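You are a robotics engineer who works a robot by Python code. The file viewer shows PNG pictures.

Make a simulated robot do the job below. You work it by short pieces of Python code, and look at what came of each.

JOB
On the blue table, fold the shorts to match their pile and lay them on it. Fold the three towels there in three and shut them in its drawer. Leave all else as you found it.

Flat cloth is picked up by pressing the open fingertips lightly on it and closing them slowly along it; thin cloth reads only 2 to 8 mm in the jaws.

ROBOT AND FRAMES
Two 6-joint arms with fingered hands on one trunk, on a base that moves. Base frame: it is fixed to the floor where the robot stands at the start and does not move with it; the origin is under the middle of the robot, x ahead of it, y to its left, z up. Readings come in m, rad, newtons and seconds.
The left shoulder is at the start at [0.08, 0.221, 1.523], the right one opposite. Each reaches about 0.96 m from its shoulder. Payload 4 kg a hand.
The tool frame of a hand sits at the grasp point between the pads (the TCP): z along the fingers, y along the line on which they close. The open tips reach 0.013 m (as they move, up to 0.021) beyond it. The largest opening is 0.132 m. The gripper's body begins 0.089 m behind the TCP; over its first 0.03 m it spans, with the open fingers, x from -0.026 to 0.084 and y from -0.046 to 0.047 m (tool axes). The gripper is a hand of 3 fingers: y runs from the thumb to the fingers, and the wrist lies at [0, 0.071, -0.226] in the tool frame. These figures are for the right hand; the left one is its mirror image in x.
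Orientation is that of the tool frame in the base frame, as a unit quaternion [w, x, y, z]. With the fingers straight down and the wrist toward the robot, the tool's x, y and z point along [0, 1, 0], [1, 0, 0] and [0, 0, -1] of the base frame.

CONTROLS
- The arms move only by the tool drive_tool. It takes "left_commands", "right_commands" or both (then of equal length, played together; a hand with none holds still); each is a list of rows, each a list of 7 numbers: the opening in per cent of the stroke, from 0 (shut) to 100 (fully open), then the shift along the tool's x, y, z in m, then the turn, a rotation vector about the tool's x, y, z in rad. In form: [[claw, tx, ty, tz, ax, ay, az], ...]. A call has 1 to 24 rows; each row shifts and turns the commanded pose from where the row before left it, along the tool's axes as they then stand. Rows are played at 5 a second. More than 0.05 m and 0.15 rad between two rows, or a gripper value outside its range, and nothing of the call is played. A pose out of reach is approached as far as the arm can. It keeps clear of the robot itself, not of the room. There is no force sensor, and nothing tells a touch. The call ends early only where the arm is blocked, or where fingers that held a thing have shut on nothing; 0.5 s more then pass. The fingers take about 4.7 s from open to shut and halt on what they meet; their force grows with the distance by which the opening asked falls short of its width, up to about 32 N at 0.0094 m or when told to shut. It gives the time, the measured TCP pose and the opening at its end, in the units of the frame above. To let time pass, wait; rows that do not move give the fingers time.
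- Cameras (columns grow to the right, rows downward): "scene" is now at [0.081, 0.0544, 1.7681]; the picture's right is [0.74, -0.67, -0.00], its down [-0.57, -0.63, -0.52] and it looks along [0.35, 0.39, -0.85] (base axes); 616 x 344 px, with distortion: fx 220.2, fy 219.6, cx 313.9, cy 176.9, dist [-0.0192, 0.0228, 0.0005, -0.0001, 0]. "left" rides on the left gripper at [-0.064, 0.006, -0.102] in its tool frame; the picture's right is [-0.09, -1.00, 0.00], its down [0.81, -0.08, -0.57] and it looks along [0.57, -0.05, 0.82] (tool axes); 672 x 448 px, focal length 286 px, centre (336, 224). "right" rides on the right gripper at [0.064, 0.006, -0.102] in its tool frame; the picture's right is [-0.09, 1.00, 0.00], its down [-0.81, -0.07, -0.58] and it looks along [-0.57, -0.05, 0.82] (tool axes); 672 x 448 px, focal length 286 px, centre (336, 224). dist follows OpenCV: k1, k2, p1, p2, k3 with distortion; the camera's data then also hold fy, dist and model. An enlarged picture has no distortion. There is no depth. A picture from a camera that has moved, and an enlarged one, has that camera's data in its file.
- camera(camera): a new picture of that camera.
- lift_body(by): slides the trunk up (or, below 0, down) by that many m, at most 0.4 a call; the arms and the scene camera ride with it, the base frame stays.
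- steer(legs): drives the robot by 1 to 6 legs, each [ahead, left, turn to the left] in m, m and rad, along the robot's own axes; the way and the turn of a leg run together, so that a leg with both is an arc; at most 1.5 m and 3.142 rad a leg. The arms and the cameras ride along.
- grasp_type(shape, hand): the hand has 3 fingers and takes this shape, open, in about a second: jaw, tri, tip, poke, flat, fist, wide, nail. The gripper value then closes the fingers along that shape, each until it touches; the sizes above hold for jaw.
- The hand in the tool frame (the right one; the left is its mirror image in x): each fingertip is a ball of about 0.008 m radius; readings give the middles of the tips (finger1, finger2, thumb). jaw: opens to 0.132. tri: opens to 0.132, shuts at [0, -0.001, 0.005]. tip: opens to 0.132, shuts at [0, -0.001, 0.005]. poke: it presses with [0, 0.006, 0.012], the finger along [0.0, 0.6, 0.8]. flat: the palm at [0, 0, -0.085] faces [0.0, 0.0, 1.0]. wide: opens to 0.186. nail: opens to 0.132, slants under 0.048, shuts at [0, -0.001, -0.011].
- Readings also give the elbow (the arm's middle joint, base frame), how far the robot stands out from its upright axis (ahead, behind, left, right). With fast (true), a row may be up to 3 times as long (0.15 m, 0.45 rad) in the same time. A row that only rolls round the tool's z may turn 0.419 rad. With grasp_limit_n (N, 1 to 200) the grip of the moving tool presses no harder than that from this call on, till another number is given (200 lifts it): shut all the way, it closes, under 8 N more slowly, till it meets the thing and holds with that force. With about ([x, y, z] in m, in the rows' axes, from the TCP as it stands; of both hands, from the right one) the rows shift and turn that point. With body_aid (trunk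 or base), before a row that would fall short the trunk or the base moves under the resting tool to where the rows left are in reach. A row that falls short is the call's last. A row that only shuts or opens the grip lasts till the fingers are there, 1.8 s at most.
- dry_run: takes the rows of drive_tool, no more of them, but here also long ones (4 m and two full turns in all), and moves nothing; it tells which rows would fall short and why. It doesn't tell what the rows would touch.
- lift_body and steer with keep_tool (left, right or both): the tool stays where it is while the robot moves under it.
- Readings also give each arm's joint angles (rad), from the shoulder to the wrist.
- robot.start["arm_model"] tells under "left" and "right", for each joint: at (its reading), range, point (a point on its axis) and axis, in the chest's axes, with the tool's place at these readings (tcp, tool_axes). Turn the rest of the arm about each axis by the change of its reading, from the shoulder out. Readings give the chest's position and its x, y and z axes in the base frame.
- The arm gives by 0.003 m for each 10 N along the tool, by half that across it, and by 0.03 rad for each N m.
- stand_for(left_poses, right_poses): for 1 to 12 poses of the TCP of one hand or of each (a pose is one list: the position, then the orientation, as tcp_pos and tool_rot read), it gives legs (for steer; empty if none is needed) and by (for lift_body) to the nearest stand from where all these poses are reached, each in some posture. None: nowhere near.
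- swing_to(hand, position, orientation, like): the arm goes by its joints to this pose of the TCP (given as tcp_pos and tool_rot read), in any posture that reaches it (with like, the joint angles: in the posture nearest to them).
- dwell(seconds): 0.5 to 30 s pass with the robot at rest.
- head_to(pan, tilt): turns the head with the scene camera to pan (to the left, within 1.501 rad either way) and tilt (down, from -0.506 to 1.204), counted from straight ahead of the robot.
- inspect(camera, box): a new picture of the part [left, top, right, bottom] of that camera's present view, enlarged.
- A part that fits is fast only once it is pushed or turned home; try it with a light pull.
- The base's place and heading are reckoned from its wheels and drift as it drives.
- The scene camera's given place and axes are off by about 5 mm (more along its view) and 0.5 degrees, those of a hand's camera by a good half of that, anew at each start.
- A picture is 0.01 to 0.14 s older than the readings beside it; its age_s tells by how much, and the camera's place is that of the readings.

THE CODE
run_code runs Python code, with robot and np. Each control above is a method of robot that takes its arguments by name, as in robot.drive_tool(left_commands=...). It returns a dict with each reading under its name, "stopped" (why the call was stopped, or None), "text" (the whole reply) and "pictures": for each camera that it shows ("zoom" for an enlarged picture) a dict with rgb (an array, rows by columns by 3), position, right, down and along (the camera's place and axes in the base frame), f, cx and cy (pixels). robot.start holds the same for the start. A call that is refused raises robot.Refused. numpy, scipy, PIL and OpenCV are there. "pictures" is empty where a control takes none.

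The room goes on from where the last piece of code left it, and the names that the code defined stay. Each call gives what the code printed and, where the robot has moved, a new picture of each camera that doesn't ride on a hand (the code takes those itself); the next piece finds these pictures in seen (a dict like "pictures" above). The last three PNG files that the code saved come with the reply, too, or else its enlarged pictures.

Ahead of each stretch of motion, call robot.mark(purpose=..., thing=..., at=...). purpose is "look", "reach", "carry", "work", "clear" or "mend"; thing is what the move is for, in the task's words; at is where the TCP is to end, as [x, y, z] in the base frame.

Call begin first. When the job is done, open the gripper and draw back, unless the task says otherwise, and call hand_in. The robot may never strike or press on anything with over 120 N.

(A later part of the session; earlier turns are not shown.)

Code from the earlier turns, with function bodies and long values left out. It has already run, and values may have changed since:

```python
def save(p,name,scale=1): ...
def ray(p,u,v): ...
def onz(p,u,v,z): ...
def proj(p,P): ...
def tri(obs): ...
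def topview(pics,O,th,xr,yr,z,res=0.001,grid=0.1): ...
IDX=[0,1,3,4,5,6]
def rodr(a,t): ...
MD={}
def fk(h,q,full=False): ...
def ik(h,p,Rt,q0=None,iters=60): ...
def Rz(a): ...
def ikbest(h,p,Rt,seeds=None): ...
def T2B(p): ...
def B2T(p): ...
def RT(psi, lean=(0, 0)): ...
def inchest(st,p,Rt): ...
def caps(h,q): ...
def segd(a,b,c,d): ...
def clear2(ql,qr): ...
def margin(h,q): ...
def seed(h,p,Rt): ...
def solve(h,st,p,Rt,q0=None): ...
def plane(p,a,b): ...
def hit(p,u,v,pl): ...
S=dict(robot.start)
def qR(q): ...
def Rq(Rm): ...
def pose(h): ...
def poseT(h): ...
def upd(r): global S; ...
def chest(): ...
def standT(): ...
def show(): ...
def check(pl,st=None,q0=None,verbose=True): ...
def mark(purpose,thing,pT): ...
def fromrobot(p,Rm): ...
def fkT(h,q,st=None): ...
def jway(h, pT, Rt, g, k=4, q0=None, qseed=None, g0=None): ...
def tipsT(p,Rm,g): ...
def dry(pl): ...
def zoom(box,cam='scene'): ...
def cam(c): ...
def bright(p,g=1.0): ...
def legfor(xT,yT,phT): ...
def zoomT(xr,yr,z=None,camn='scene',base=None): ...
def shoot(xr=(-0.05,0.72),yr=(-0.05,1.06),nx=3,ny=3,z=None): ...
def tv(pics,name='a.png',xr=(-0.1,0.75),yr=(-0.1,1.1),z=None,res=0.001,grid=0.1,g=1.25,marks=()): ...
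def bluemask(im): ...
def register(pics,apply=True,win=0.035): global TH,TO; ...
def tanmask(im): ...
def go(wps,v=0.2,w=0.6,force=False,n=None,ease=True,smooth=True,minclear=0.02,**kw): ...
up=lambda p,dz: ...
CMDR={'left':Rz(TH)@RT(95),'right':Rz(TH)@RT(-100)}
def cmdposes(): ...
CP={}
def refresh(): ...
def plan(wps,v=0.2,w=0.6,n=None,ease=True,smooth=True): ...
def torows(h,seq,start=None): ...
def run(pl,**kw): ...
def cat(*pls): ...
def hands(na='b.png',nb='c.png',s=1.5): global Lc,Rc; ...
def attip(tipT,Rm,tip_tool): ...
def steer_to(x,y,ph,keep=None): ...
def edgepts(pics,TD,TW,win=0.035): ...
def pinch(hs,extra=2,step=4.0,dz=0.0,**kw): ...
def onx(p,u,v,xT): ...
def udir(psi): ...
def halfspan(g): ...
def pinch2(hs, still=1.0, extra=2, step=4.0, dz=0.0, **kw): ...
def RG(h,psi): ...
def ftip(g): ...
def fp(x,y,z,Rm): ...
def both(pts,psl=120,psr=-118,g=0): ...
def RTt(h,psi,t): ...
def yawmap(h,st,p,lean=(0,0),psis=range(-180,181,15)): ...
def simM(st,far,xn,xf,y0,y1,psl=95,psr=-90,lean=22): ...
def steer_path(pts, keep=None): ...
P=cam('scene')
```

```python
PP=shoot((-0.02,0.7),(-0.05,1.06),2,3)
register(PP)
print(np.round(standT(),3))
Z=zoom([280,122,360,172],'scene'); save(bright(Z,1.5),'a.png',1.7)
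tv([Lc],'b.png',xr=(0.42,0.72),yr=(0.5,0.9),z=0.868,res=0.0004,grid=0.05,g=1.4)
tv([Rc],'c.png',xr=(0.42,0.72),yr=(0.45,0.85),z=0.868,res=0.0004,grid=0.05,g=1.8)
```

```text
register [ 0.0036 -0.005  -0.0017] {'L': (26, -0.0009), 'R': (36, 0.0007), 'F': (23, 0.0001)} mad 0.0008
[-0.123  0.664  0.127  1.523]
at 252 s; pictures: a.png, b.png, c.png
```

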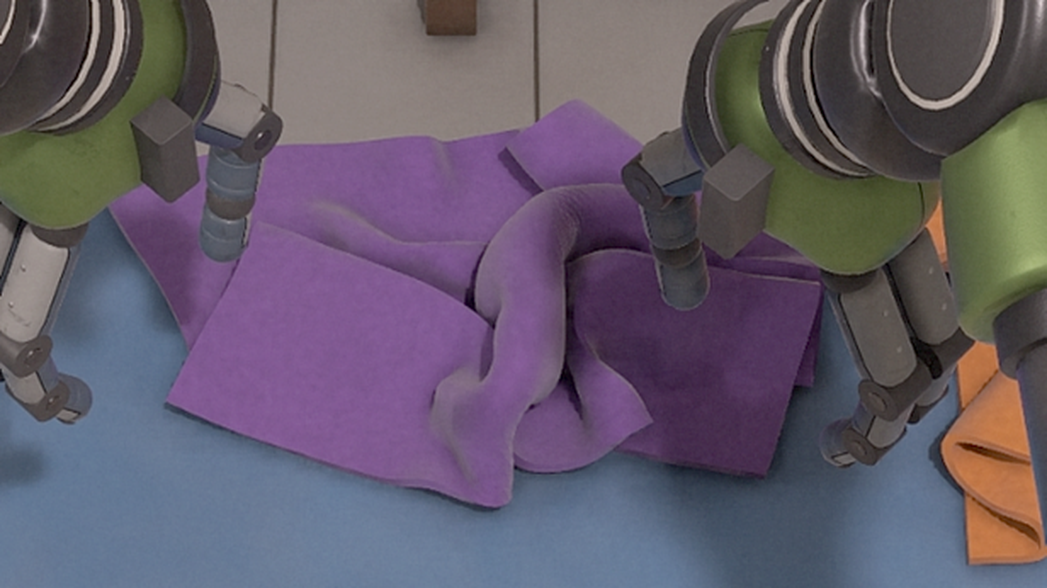

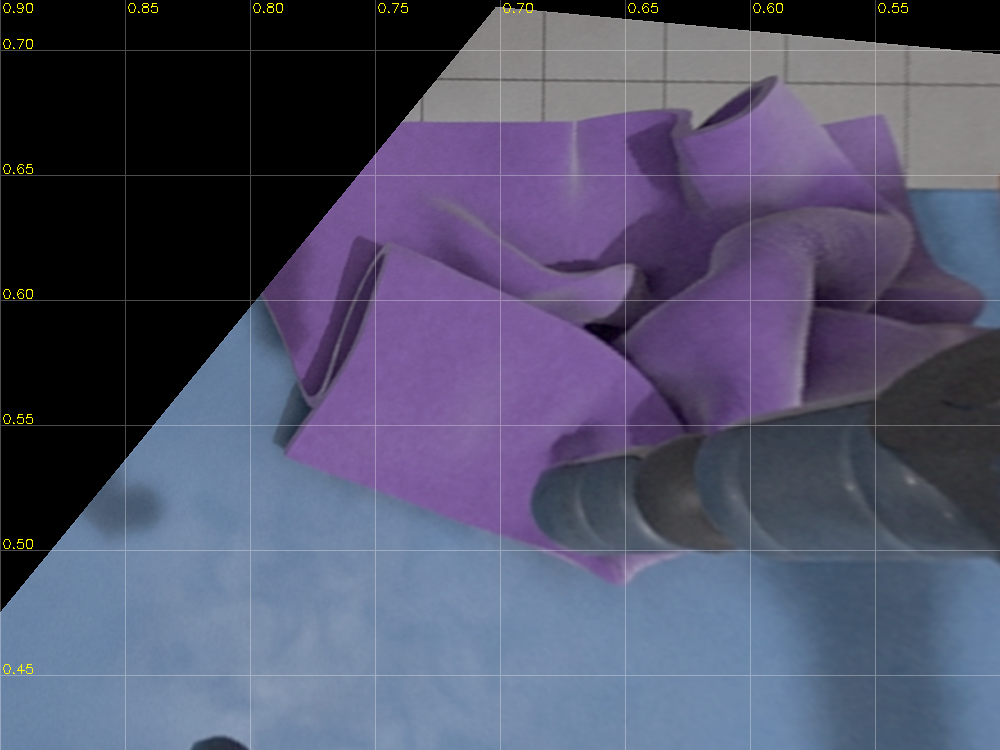

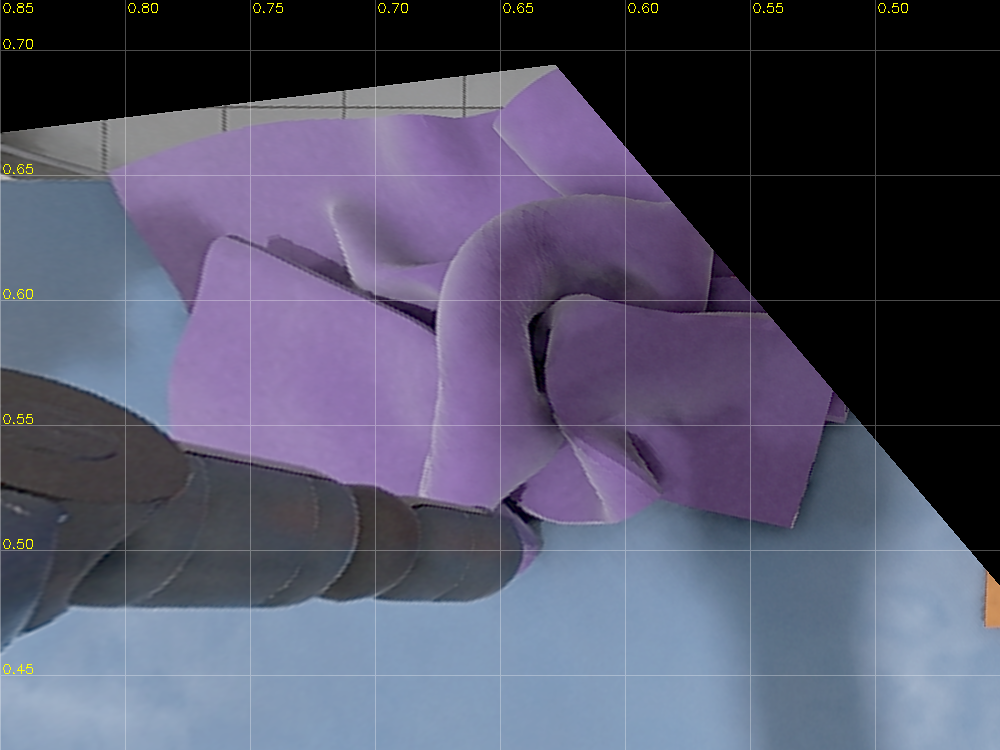

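```python
G=46; ft=[0,halfspan(G)-0.001,0.005]
RlT=RTt('left',140,-17); RrT=RTt('right',-150,-17)
fN=np.array([0.539,0.762,0.869]); fM=np.array([0.527,0.550,0.869])
dN=0.08*udir(160); dM=0.075*udir(190)
mark('reach','purple towel',attip(fN,RlT,ft))
w={'left':[(attip(up(fN,0.04),RlT,ft),RlT,G),(attip(fN,RlT,ft),RlT,G)],
   'right':[(attip(up(fM,0.04),RrT,ft),RrT,G),(attip(fM,RrT,ft),RrT,G)]}
r=go(w,v=0.1,minclear=0.0)
if r is not None:
    hands()
    mark('work','purple towel',attip(fN+dN,RlT,ft))
    w={'left':[(attip(fN+dN,RlT,ft),RlT,G)],'right':[(attip(fM+dM,RrT,ft),RrT,G)]}
    r=go(w,v=0.06,minclear=0.0)
show()
hands()
Z=zoom([270,122,370,192],'scene'); save(bright(Z,1.5),'a.png',1.6)
```

```text
rows 10 margins {'left': np.float64(0.55), 'right': np.float64(0.52)} clear 0.101 maxdq 0.11 bad [] qend {'left': array([-0.12,  0.44,  0.  ,  0.9 ,  0.87, -0.64,  2.03]), 'right': array([-0.12,  0.34,  0.  ,  1.03,  0.69, -0.54,  2.29])}
left err [0.0003 0.     0.0023] rot 0.008 w 0.0598
right err [-0.0015 -0.0021  0.0014] rot 0.024 w 0.0598
rows 9 margins {'left': np.float64(0.57), 'right': np.float64(0.63)} clear 0.107 maxdq 0.06 bad [] qend {'left': array([-0.08,  0.18,  0.  ,  1.27,  0.79, -0.74,  2.12]), 'right': array([-0.11,  0.11,  0.  ,  1.35,  0.62, -0.61,  2.37])}
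left err [ 0.0018 -0.0007  0.0025] rot 0.010 w 0.0608
right err [ 0.001  -0.0008  0.0026] rot 0.022 w 0.0612
left T [0.4928 0.7658 0.8867] z [ 0.21 -0.17 -0.96] psi 140 w 0.0608 q [-0.091, 0.166, 0.0, 1.302, 0.757, -0.744, 2.155]
right T [0.4847 0.5538 0.8874] z [ 0.24  0.13 -0.96] psi -149 w 0.0612 q [-0.108, 0.105, 0.0, 1.379, 0.597, -0.639, 2.386]
stand [-0.123  0.664  0.127  1.523] t 256.7
at 257 s; pictures: scene, b.png, c.png, a.png
```

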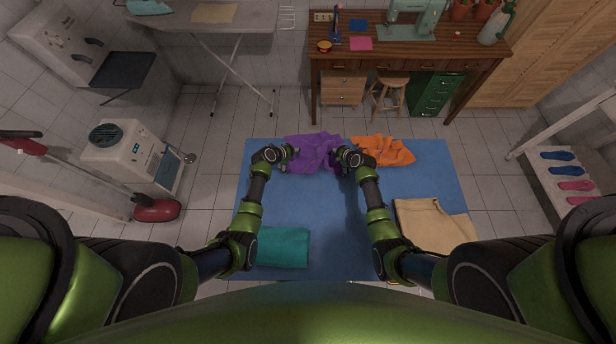

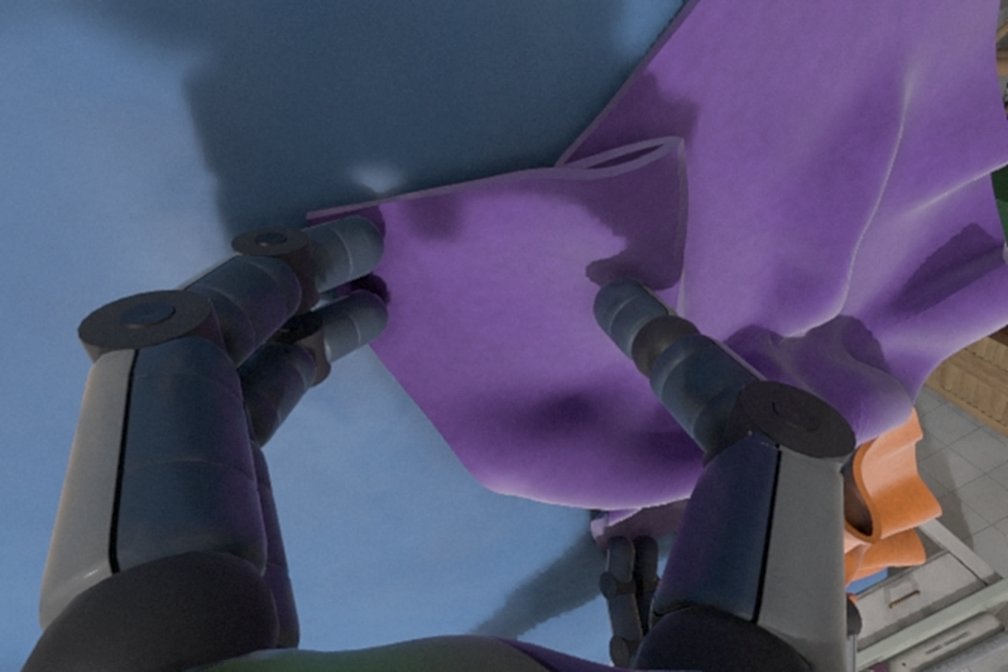

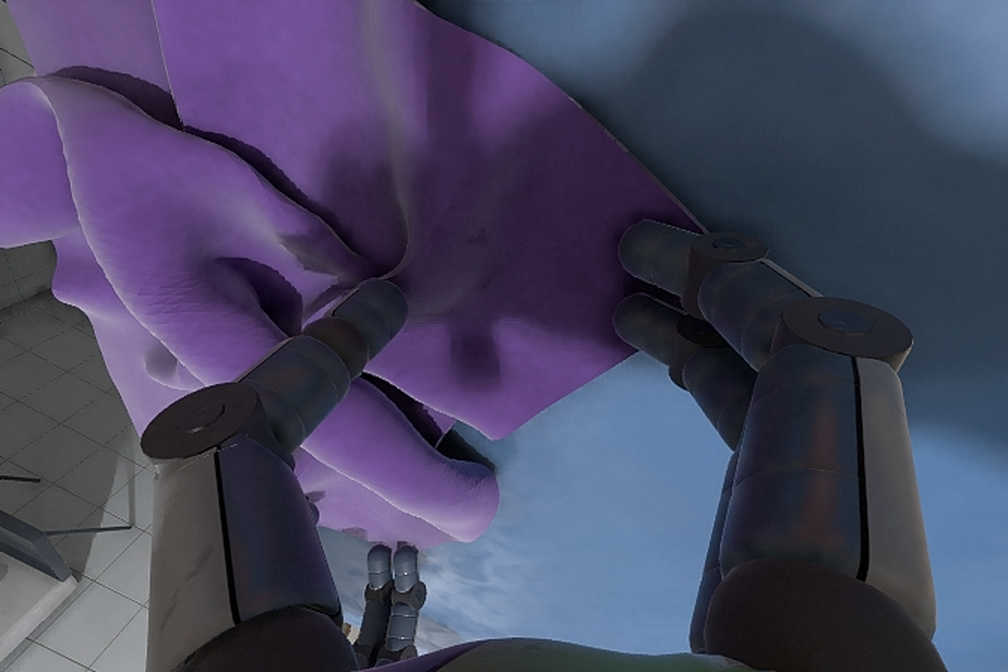

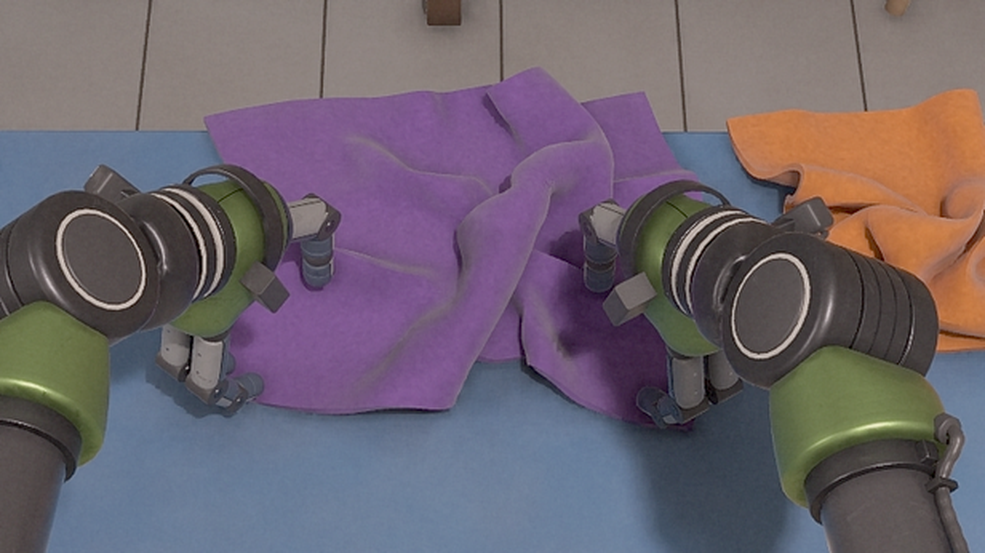

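```python
tv([Lc],'b.png',xr=(0.38,0.68),yr=(0.6,0.9),z=0.866,res=0.0004,grid=0.05,g=1.5,marks=[(0.524,0.739),(0.464,0.789)])
tv([Rc],'c.png',xr=(0.38,0.68),yr=(0.42,0.72),z=0.866,res=0.0004,grid=0.05,g=2.0,marks=[(0.453,0.537),(0.52,0.576)])
```

```text
at 257 s; pictures: b.png, c.png
```

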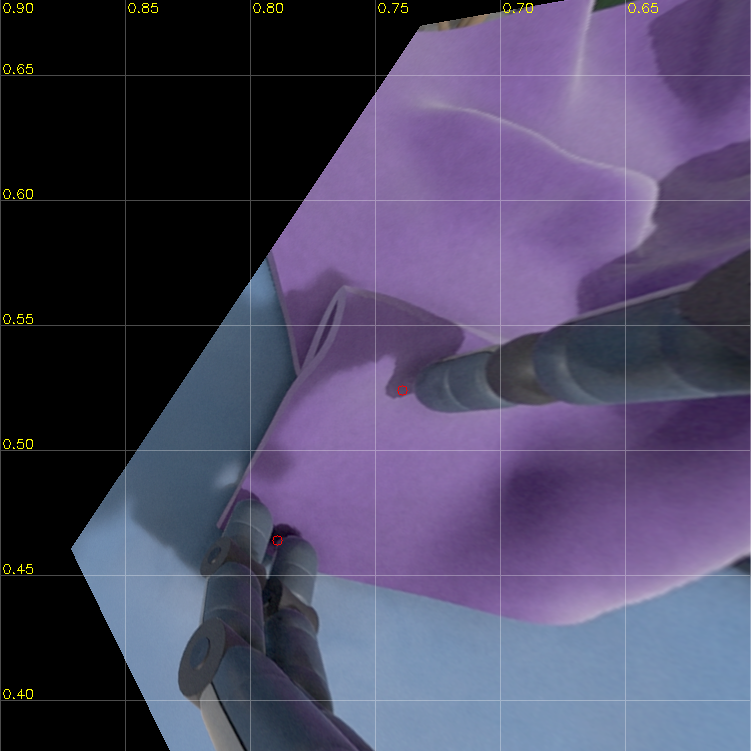

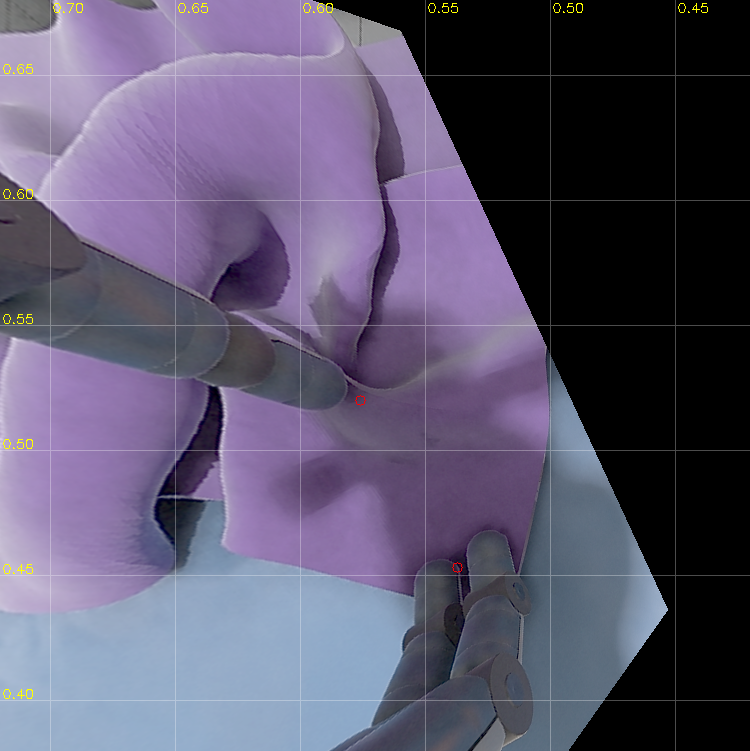

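```python
fN2=np.array([0.405,0.845,0.869]); fM2=np.array([0.392,0.532,0.869])
Rl2=RTt('left',143,-7); Rr2=RTt('right',-145,-7)
mark('work','purple towel',attip(fN2,Rl2,ft))
w={'left':[(attip(fN2,Rl2,ft),Rl2,G)],'right':[(attip(fM2,Rr2,ft),Rr2,G)]}
r=go(w,v=0.06,minclear=0.0)
show()
hands()
Z=zoom([260,122,370,202],'scene'); save(bright(Z,1.5),'a.png',1.6)
```

```text
rows 9 margins {'left': np.float64(0.71), 'right': np.float64(0.52)} clear 0.147 maxdq 0.03 bad [] qend {'left': array([-0.02,  0.08,  0.  ,  1.43,  0.57, -0.91,  2.29]), 'right': array([-0.14,  0.04,  0.  ,  1.48,  0.46, -0.82,  2.48])}
left err [ 0.0013 -0.0014  0.0026] rot 0.004 w 0.061
right err [ 0.0015 -0.0005  0.0029] rot 0.020 w 0.061
left T [0.4364 0.8209 0.8804] z [ 0.08 -0.06 -1.  ] psi 143 w 0.061 q [-0.023, 0.068, 0.0, 1.461, 0.555, -0.915, 2.316]
right T [0.4242 0.553  0.8813] z [ 0.09  0.05 -0.99] psi -144 w 0.061 q [-0.143, 0.031, 0.0, 1.503, 0.449, -0.838, 2.48]
stand [-0.123  0.664  0.127  1.523] t 259.1
at 259 s; pictures: scene, b.png, c.png, a.png
```

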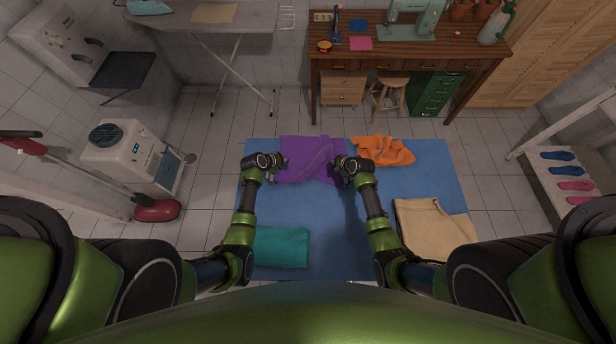

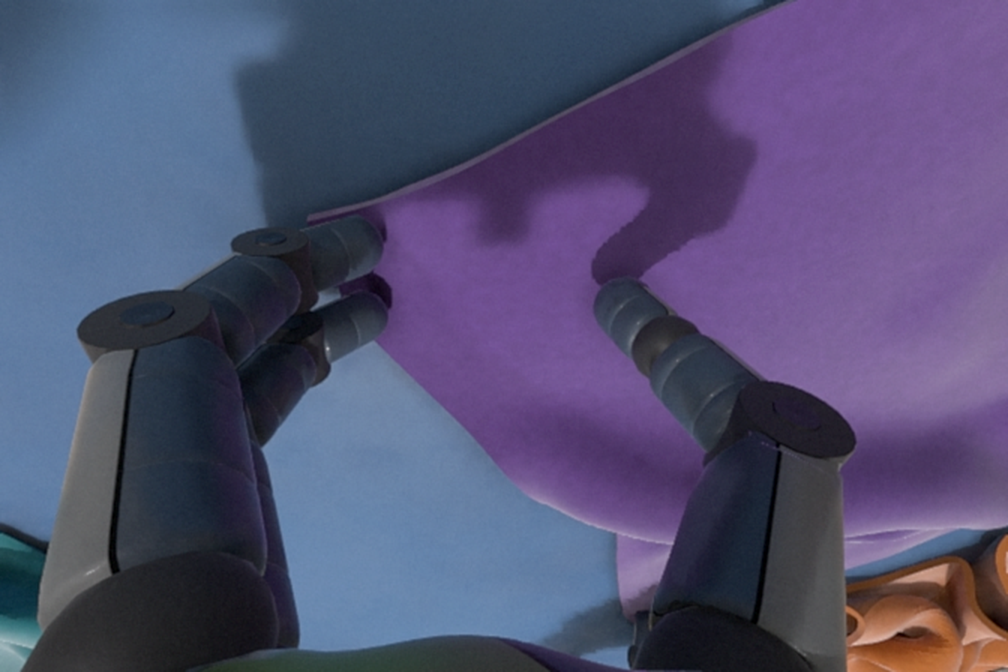

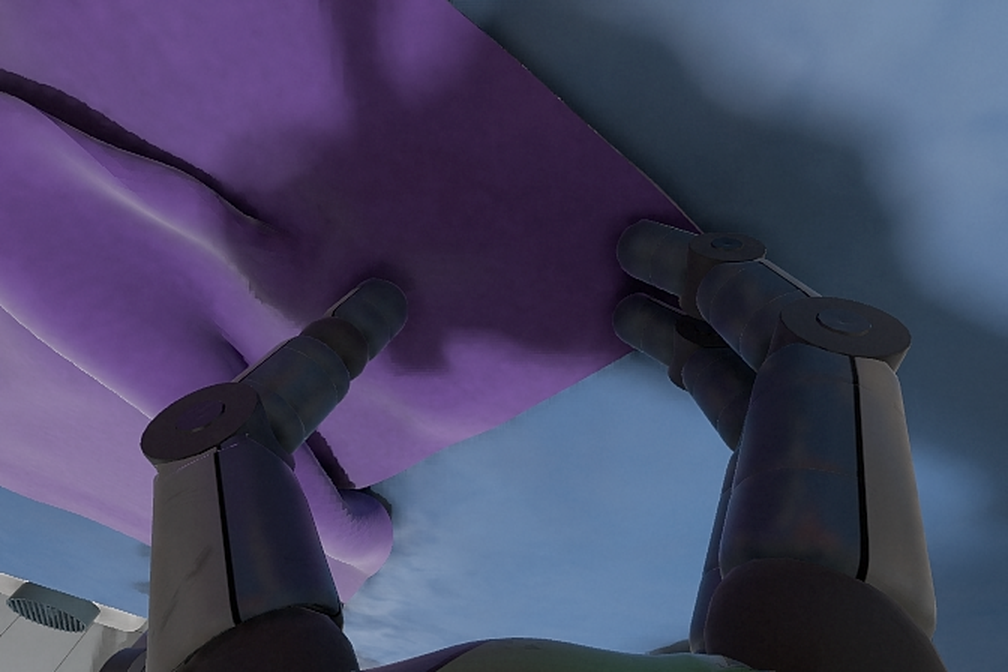

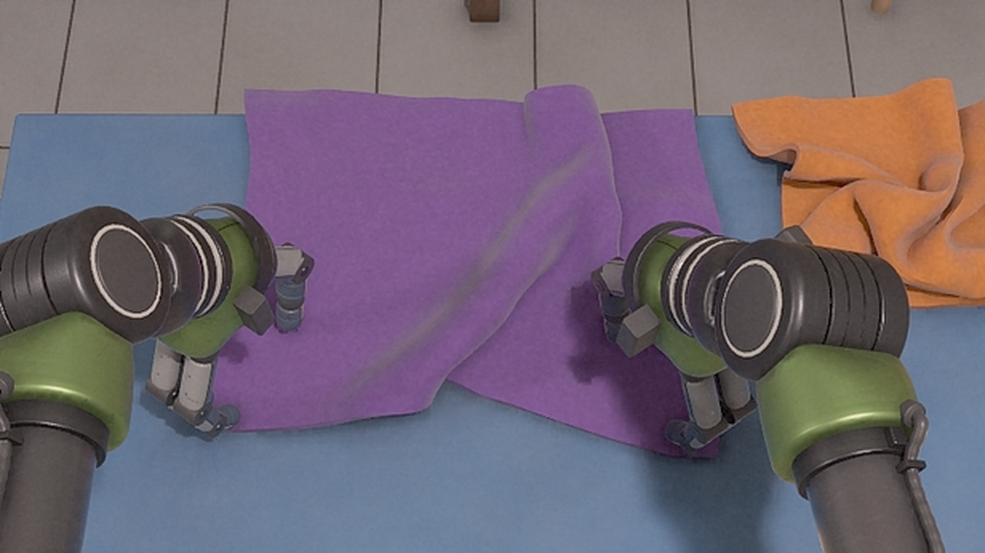

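```python
fN3=np.array([0.265,0.893,0.869]); fM3=np.array([0.268,0.54,0.869])
Rl3=RTt('left',150,-8); Rr3=RTt('right',-132,-8)
Rl2b=RTt('left',148,-8); Rr2b=RTt('right',-138,-8)
mark('work','purple towel',attip(fN3,Rl3,ft))
w={'left':[(attip((0.375,0.885,0.869),Rl2b,ft),Rl2b,G),(attip(fN3,Rl3,ft),Rl3,G)],'right':[(attip((0.375,0.534,0.869),Rr2b,ft),Rr2b,G),(attip(fM3,Rr3,ft),Rr3,G)]}
r=go(w,v=0.08,minclear=0.0)
show()
hands()
Z=zoom([250,130,370,240],'scene'); tv([Z],'a.png',xr=(0.15,0.7),yr=(0.42,1.02),z=0.865,res=0.0006,grid=0.05,g=1.5)
```

```text
rows 13 margins {'left': np.float64(0.71), 'right': np.float64(0.54)} clear 0.188 maxdq 0.04 bad [] qend {'left': array([ 0.15, -0.31,  0.  ,  1.81,  0.61, -0.91,  2.24]), 'right': array([-0.19, -0.27,  0.  ,  1.78,  0.61, -0.89,  2.25])}
left err [ 0.0016 -0.0001  0.0025] rot 0.007 w 0.06
right err [ 0.0007 -0.0013  0.0028] rot 0.020 w 0.0611
left T [0.299  0.8741 0.8809] z [ 0.1  -0.05 -0.99] psi 150 w 0.06 q [0.138, -0.312, 0.0, 1.827, 0.597, -0.913, 2.251]
right T [0.2937 0.5665 0.8819] z [ 0.08  0.08 -0.99] psi -132 w 0.0611 q [-0.188, -0.278, 0.0, 1.801, 0.586, -0.911, 2.267]
stand [-0.123  0.664  0.127  1.523] t 262.4
at 262 s; pictures: scene, b.png, c.png, a.png
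```

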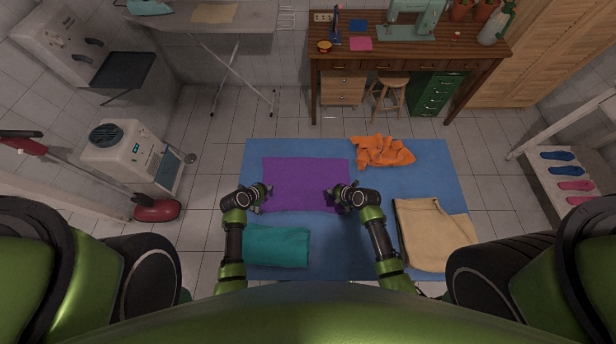

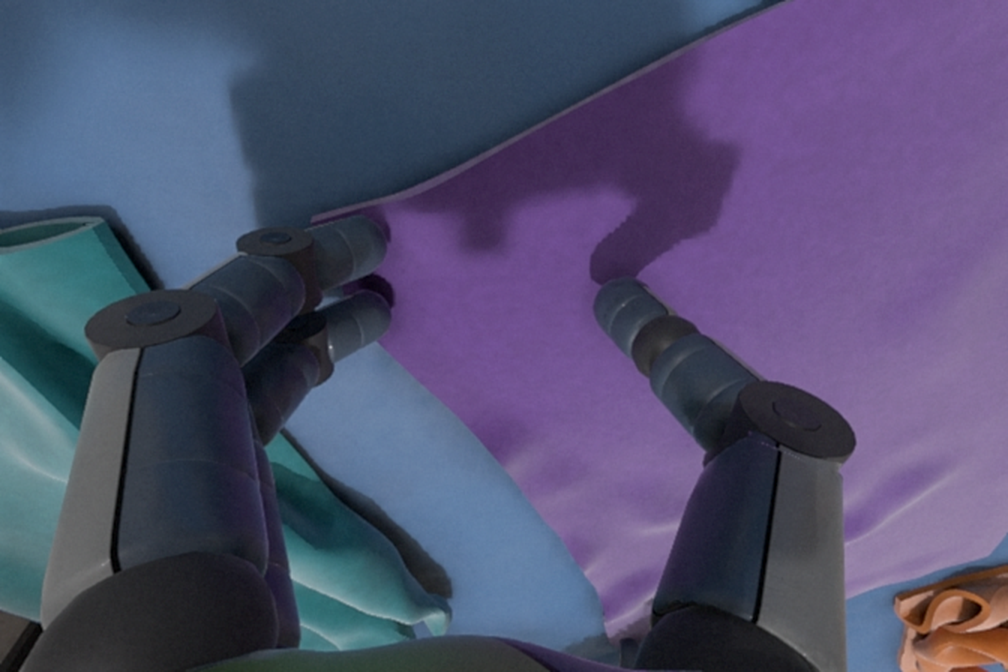

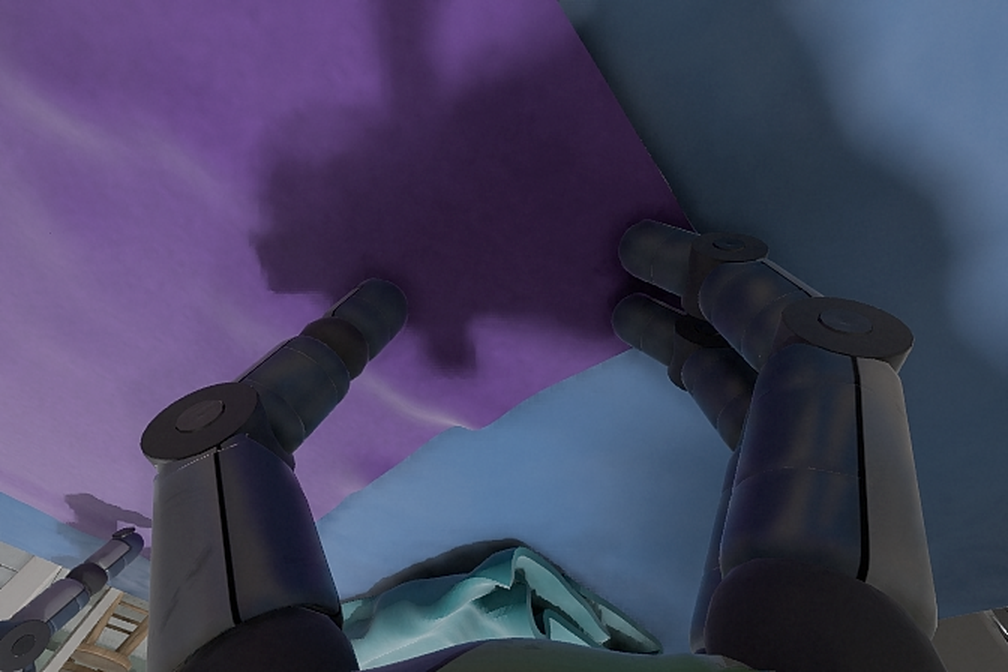

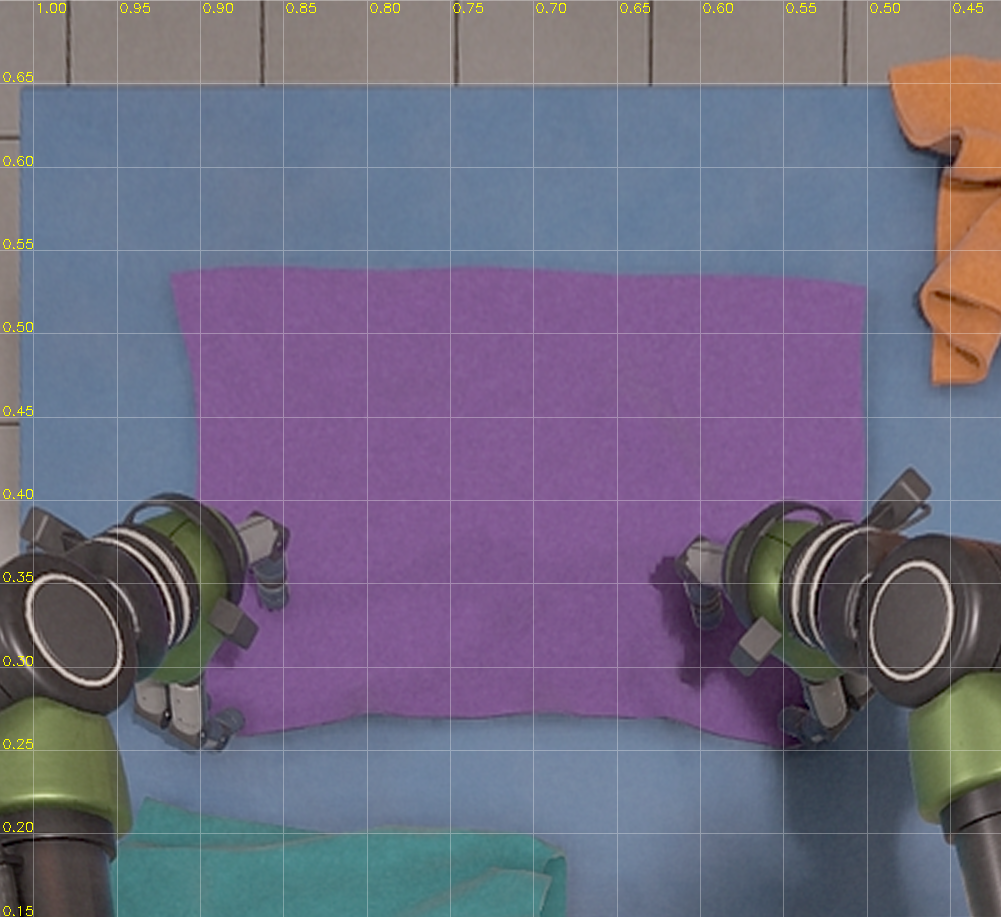

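```python
def simM2(st,xn,xf,path,psl,psr,sg=-1):
    q={'left':None,'right':None}; ml=[];mr=[];cl=[]
    for y,z,l in path:
        for h,ps,x,mm in [('left',psl,xf,ml),('right',psr,xn,mr)]:
            q[h],e=solve(h,st,np.array([x,y,z]),RT(ps,(0,sg*l)),q[h]); mm.append(round(float(margin(h,q[h])),2) if e<1.5e-3 else -9)
        cl.append(round(float(clear2(q['left'],q['right'])),3))
    return ml,mr,cl
path=[(0.771,0.872,0),(0.739,0.872,0),(0.70,0.94,3),(0.64,0.958,12),(0.543,0.889,25),(0.505,0.897,20),(0.5,0.96,5)]
for st in [(-0.123,0.664,0,1.523),(-0.123,0.664,0,1.43),(-0.09,0.62,0,1.523),(-0.09,0.62,0,1.48),(-0.08,0.58,0,1.523),(-0.1,0.66,-12,1.523),(-0.1,0.66,-12,1.48)]:
    print(st,*simM2(st,0.303,0.498,path,95,-92))
```

```text
(-0.123, 0.664, 0, 1.523) [0.48, 0.45, 0.64, 0.63, -9, -9, 0.13] [0.91, 0.86, 0.66, 0.54, 0.37, 0.3, 0.25] [0.046, 0.051, 0.047, 0.051, 0.028, 0.028, 0.051]
(-0.123, 0.664, 0, 1.43) [0.48, 0.52, 0.42, 0.43, -0.14, -9, -9] [0.67, 0.63, 0.44, 0.36, 0.25, 0.16, 0.06] [0.016, 0.028, 0.026, 0.041, 0.051, 0.047, 0.25]
(-0.09, 0.62, 0, 1.523) [0.61, 0.65, 0.54, 0.56, -0.14, -9, -9] [0.8, 0.84, 0.74, 0.65, 0.47, 0.39, 0.34] [0.026, 0.035, 0.031, 0.051, 0.051, 0.049, 0.234]
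(-0.09, 0.62, 0, 1.48) [0.5, 0.54, 0.44, 0.45, 0.35, 0.31, 0.67] [0.73, 0.77, 0.63, 0.56, 0.42, 0.33, 0.25] [0.009, 0.021, 0.021, 0.039, 0.051, 0.051, 0.051]
(-0.08, 0.58, 0, 1.523) [0.55, 0.59, 0.48, 0.5, 0.37, 0.34, 0.7] [0.73, 0.77, 0.75, 0.73, 0.59, 0.51, 0.44] [0.011, 0.022, 0.016, 0.038, 0.051, 0.051, 0.051]
(-0.1, 0.66, -12, 1.523) [0.6, 0.64, 0.54, 0.55, 0.24, 0.18, 0.73] [0.89, 0.88, 0.67, 0.56, 0.41, 0.35, 0.29] [0.026, 0.036, 0.037, 0.051, 0.051, 0.051, 0.051]
(-0.1, 0.66, -12, 1.48) [0.49, 0.54, 0.43, 0.44, 0.49, 0.46, 0.66] [0.82, 0.77, 0.57, 0.48, 0.36, 0.28, 0.2] [0.012, 0.025, 0.026, 0.043, 0.051, 0.051, 0.051]
at 262 s; pictures: none, as the robot has not moved
```

```python
st=(-0.075,0.595,0,1.523)
print(simM2(st,0.299,0.502,path,95,-92))
G=54
dx,dy=st[0]-standT()[0],st[1]-standT()[1]
pL=np.array([0.502,0.771,0.93]); pR=np.array([0.299,0.771,0.93]); off=np.array([dx,dy,0])
RlM=RG('left',95); RrM=RG('right',-92)
mark('reach','purple towel',pL)
refresh()
w={'left':[(up(CP['left'][0],0.035),RT(146,(-3,2)),48),((0.41,0.865,0.94),RT(115),52),(pL-off,RlM,G)],
   'right':[(up(CP['right'][0],0.035),RT(-128,(-3,-2)),48),((0.265,0.70,0.94),RT(-105),52),(pR-off,RrM,G)]}
r=go(w,v=0.2,w=0.7,minclear=0.0)
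if r is not None:
    r=steer_path([st[:3]])
show()
hands()
PP=shoot((0.1,0.7),(-0.05,1.06),2,3); register(PP)
tv(PP[1:],'a.png',xr=(0.15,0.7),yr=(0.42,1.02),z=0.865,res=0.0006,grid=0.05,g=1.5)
```

```text
([0.56, 0.6, 0.49, 0.52, 0.3, 0.27, 0.73], [0.73, 0.77, 0.76, 0.7, 0.55, 0.46, 0.41], [0.014, 0.025, 0.02, 0.043, 0.059, 0.059, 0.059])
rows 11 margins {'left': np.float64(0.42), 'right': np.float64(0.61)} clear -0.013 maxdq 0.12 bad [] qend {'left': array([ 0.04,  0.31,  0.  ,  1.31,  0.68, -1.58,  1.64]), 'right': array([-0.84,  0.16,  0.  ,  1.51,  0.46, -1.15,  2.37])}
NOT RUN
left T [0.299  0.8741 0.8809] z [ 0.1  -0.05 -0.99] psi 150 w 0.06 q [0.138, -0.312, 0.0, 1.827, 0.597, -0.913, 2.251]
right T [0.2937 0.5665 0.8819] z [ 0.08  0.08 -0.99] psi -132 w 0.0611 q [-0.188, -0.278, 0.0, 1.801, 0.586, -0.911, 2.267]
stand [-0.123  0.664  0.127  1.523] t 262.4
register [-0.0012  0.0001 -0.0003] {'L': (25, -0.0009), 'R': (37, 0.0001), 'F': (73, -0.0)} mad 0.0001
at 262 s; pictures: scene, b.png, c.png, a.png
```

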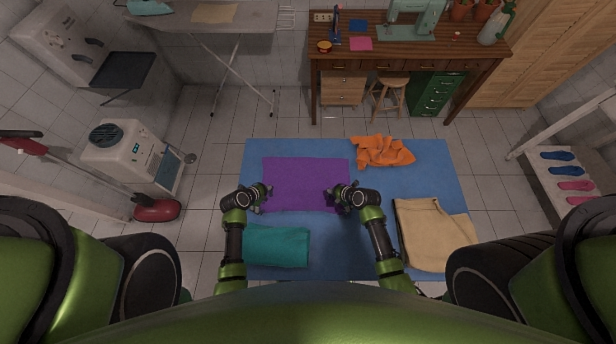

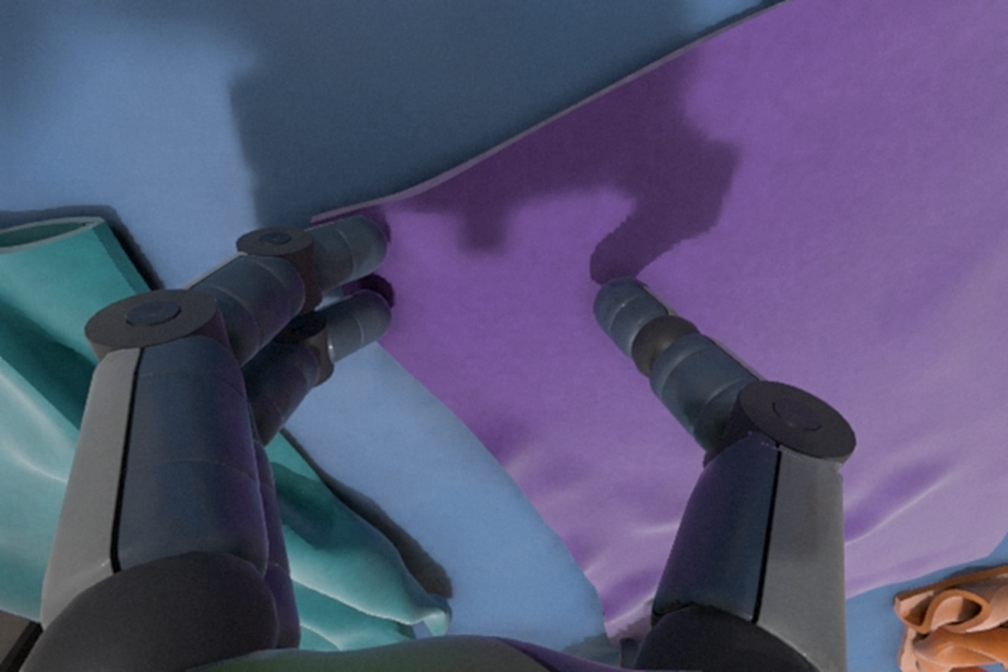

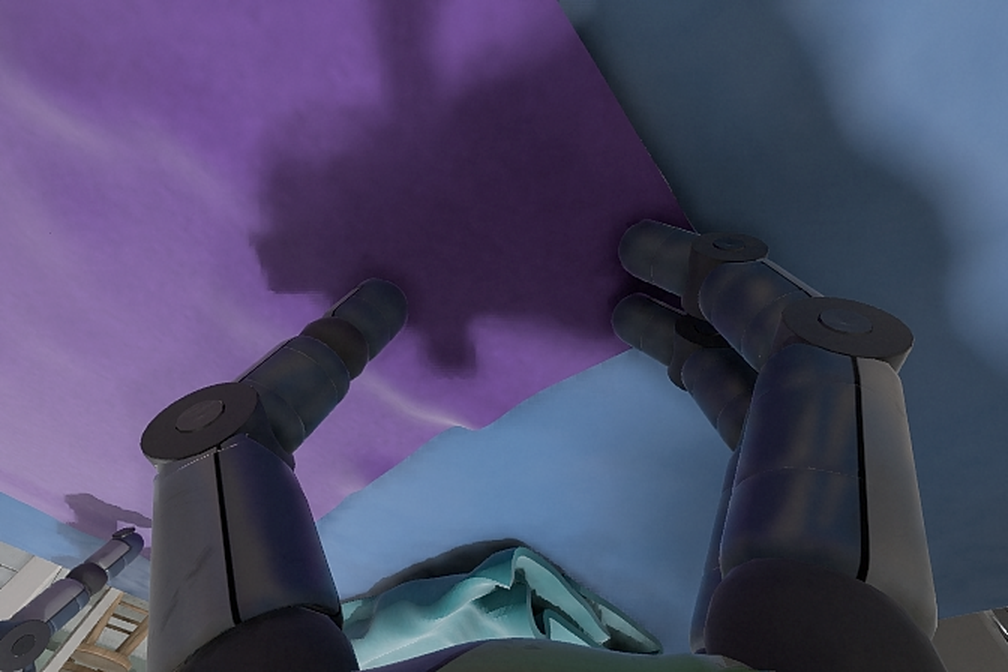

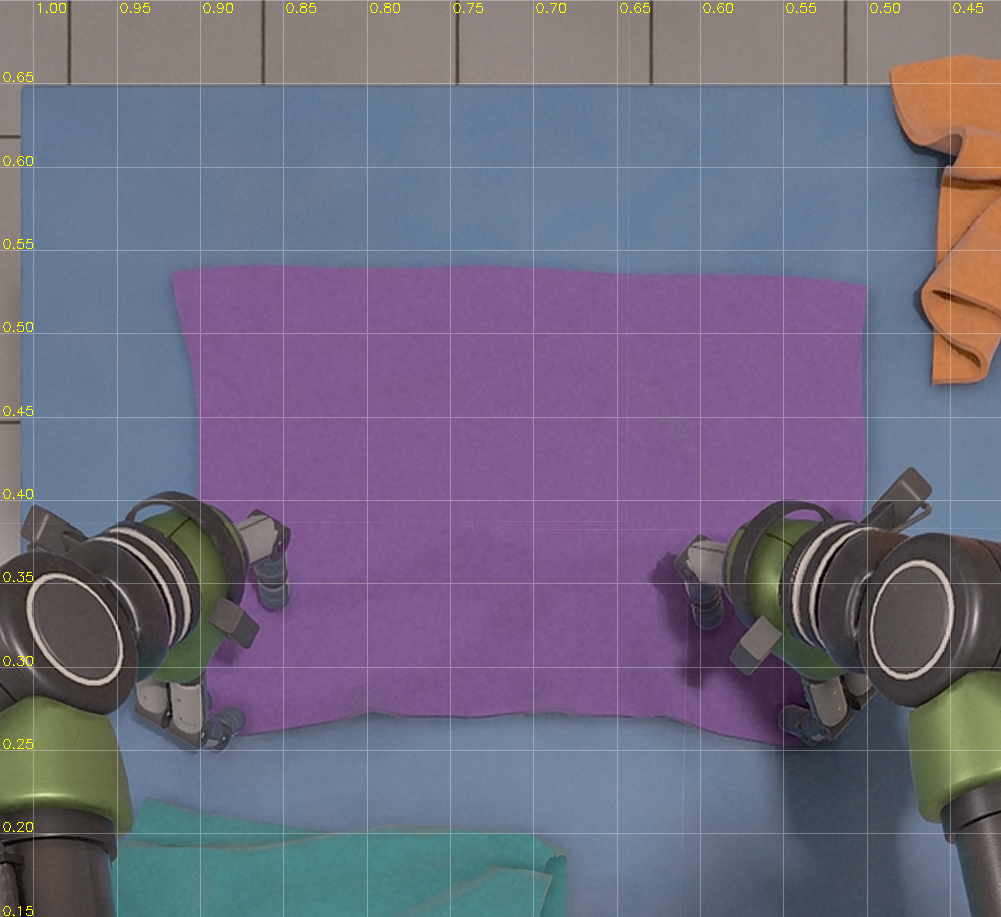

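```python
def simM3(st,xn,xf,path,psl,psr,sg=-1):
    q={'left':None,'right':None}; ml=[];mr=[];cl=[]
    for y,z,l,lx in path:
        for h,ps,x,mm,lxx in [('left',psl,xf,ml,lx),('right',psr,xn,mr,0)]:
            q1,e=solve(h,st,np.array([x,y,z]),RT(ps,(lxx,sg*l)),q[h])
            if e>1.5e-3: q1,e=solve(h,st,np.array([x,y,z]),RT(ps,(lxx,sg*l)),None)
            q[h]=q1; mm.append(round(float(margin(h,q[h])),2) if e<1.5e-3 else -9)
        cl.append(round(float(clear2(q['left'],q['right'])),3))
    return ml,mr,cl
path=[(0.771,0.92,0,0),(0.771,0.872,0,0),(0.739,0.872,0,0),(0.70,0.94,3,0),(0.64,0.958,12,-3),(0.543,0.889,25,-8),(0.505,0.897,20,-8),(0.5,0.96,5,-4)]
for st in [(-0.123,0.664,0,1.523),(-0.09,0.664,0,1.523),(-0.07,0.664,0,1.523),(-0.07,0.64,0,1.523),(-0.07,0.67,-8,1.523),(-0.06,0.66,-5,1.523)]:
    print(st,*simM3(st,0.299,0.502,path,93,-92))
```

```text
(-0.123, 0.664, 0, 1.523) [0.58, 0.43, 0.4, 0.62, 0.66, -9, -9, 0.25] [0.79, 0.91, 0.86, 0.66, 0.54, 0.36, 0.29, 0.25] [0.028, 0.05, 0.059, 0.05, 0.054, 0.029, 0.028, 0.052]
(-0.09, 0.664, 0, 1.523) [0.53, 0.64, 0.62, 0.58, 0.63, -9, -9, 0.51] [0.77, 0.86, 0.88, 0.68, 0.56, 0.35, 0.27, 0.24] [0.022, 0.041, 0.051, 0.048, 0.054, 0.04, 0.038, 0.052]
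(-0.07, 0.664, 0, 1.523) [0.51, 0.63, 0.68, 0.56, 0.61, 0.13, 0.04, 0.63] [0.74, 0.82, 0.88, 0.7, 0.58, 0.34, 0.26, 0.24] [0.02, 0.037, 0.048, 0.047, 0.054, 0.044, 0.043, 0.052]
(-0.07, 0.64, 0, 1.523) [0.48, 0.6, 0.64, 0.53, 0.58, 0.32, 0.28, 0.71] [0.7, 0.78, 0.83, 0.73, 0.63, 0.41, 0.33, 0.3] [0.01, 0.028, 0.04, 0.038, 0.054, 0.044, 0.043, 0.052]
(-0.07, 0.67, -8, 1.523) [0.48, 0.59, 0.64, 0.53, 0.57, 0.43, 0.39, 0.79] [0.79, 0.87, 0.87, 0.67, 0.56, 0.36, 0.29, 0.25] [0.015, 0.03, 0.043, 0.044, 0.054, 0.044, 0.043, 0.052]
(-0.06, 0.66, -5, 1.523) [0.47, 0.59, 0.63, 0.53, 0.57, 0.45, 0.41, 0.8] [0.74, 0.82, 0.88, 0.7, 0.59, 0.37, 0.3, 0.27] [0.013, 0.028, 0.042, 0.042, 0.054, 0.044, 0.043, 0.052]
at 262 s; pictures: none, as the robot has not moved
```

```python
st=(-0.07,0.645,0,1.523)
dx,dy=st[0]-standT()[0],st[1]-standT()[1]
pL=np.array([0.502,0.773,0.915]); pR=np.array([0.299,0.745,0.91]); off=np.array([dx,dy,0])
RlM=RG('left',93); RrM=RG('right',-92)
mark('reach','purple towel',pL)
refresh()
w={'left':[(up(CP['left'][0],0.03),RT(146,(-3,2)),48),((0.41,0.845,0.925),RT(113),52),(pL-off,RlM,G)],
   'right':[(up(CP['right'][0],0.03),RT(-128,(-3,-2)),48),((0.265,0.69,0.92),RT(-105),52),(pR-off,RrM,G)]}
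r=go(w,v=0.2,w=0.7,minclear=0.0)
if r is not None:
    r=steer_path([st[:3]])
show()
hands()
PP=shoot((0.1,0.7),(-0.05,1.06),2,3); register(PP)
tv(PP[1:],'a.png',xr=(0.15,0.7),yr=(0.42,1.02),z=0.865,res=0.0006,grid=0.05,g=1.5)
```

```text
rows 10 margins {'left': np.float64(0.5), 'right': np.float64(0.68)} clear 0.037 maxdq 0.11 bad [] qend {'left': array([-0.06,  0.31,  0.  ,  1.27,  0.67, -1.51,  1.66]), 'right': array([-0.72,  0.  ,  0.  ,  1.64,  0.53, -1.18,  2.24])}
left err [-0.0002 -0.0004  0.0002] rot 0.005 w 0.0701
right err [-0.0022  0.0003 -0.002 ] rot 0.020 w 0.07
stand [-0.074  0.644 -0.141  1.523] stopped None
left T [0.5007 0.7699 0.9163] z [ 0.    0.02 -1.  ] psi 93 w 0.0701 q [-0.063, 0.288, 0.0, 1.307, 0.67, -1.513, 1.672]
right T [0.2958 0.7433 0.9091] z [-0.01 -0.02 -1.  ] psi -92 w 0.07 q [-0.728, -0.005, 0.0, 1.653, 0.518, -1.197, 2.248]
stand [-0.074  0.644 -0.141  1.523] t 266.8
register [-0.0002 -0.0007 -0.0003] {'L': (31, -0.0001), 'R': (39, -0.0001), 'F': (48, 0.0)} mad 0.0001
at 267 s; pictures: scene, b.png, c.png, a.png
```

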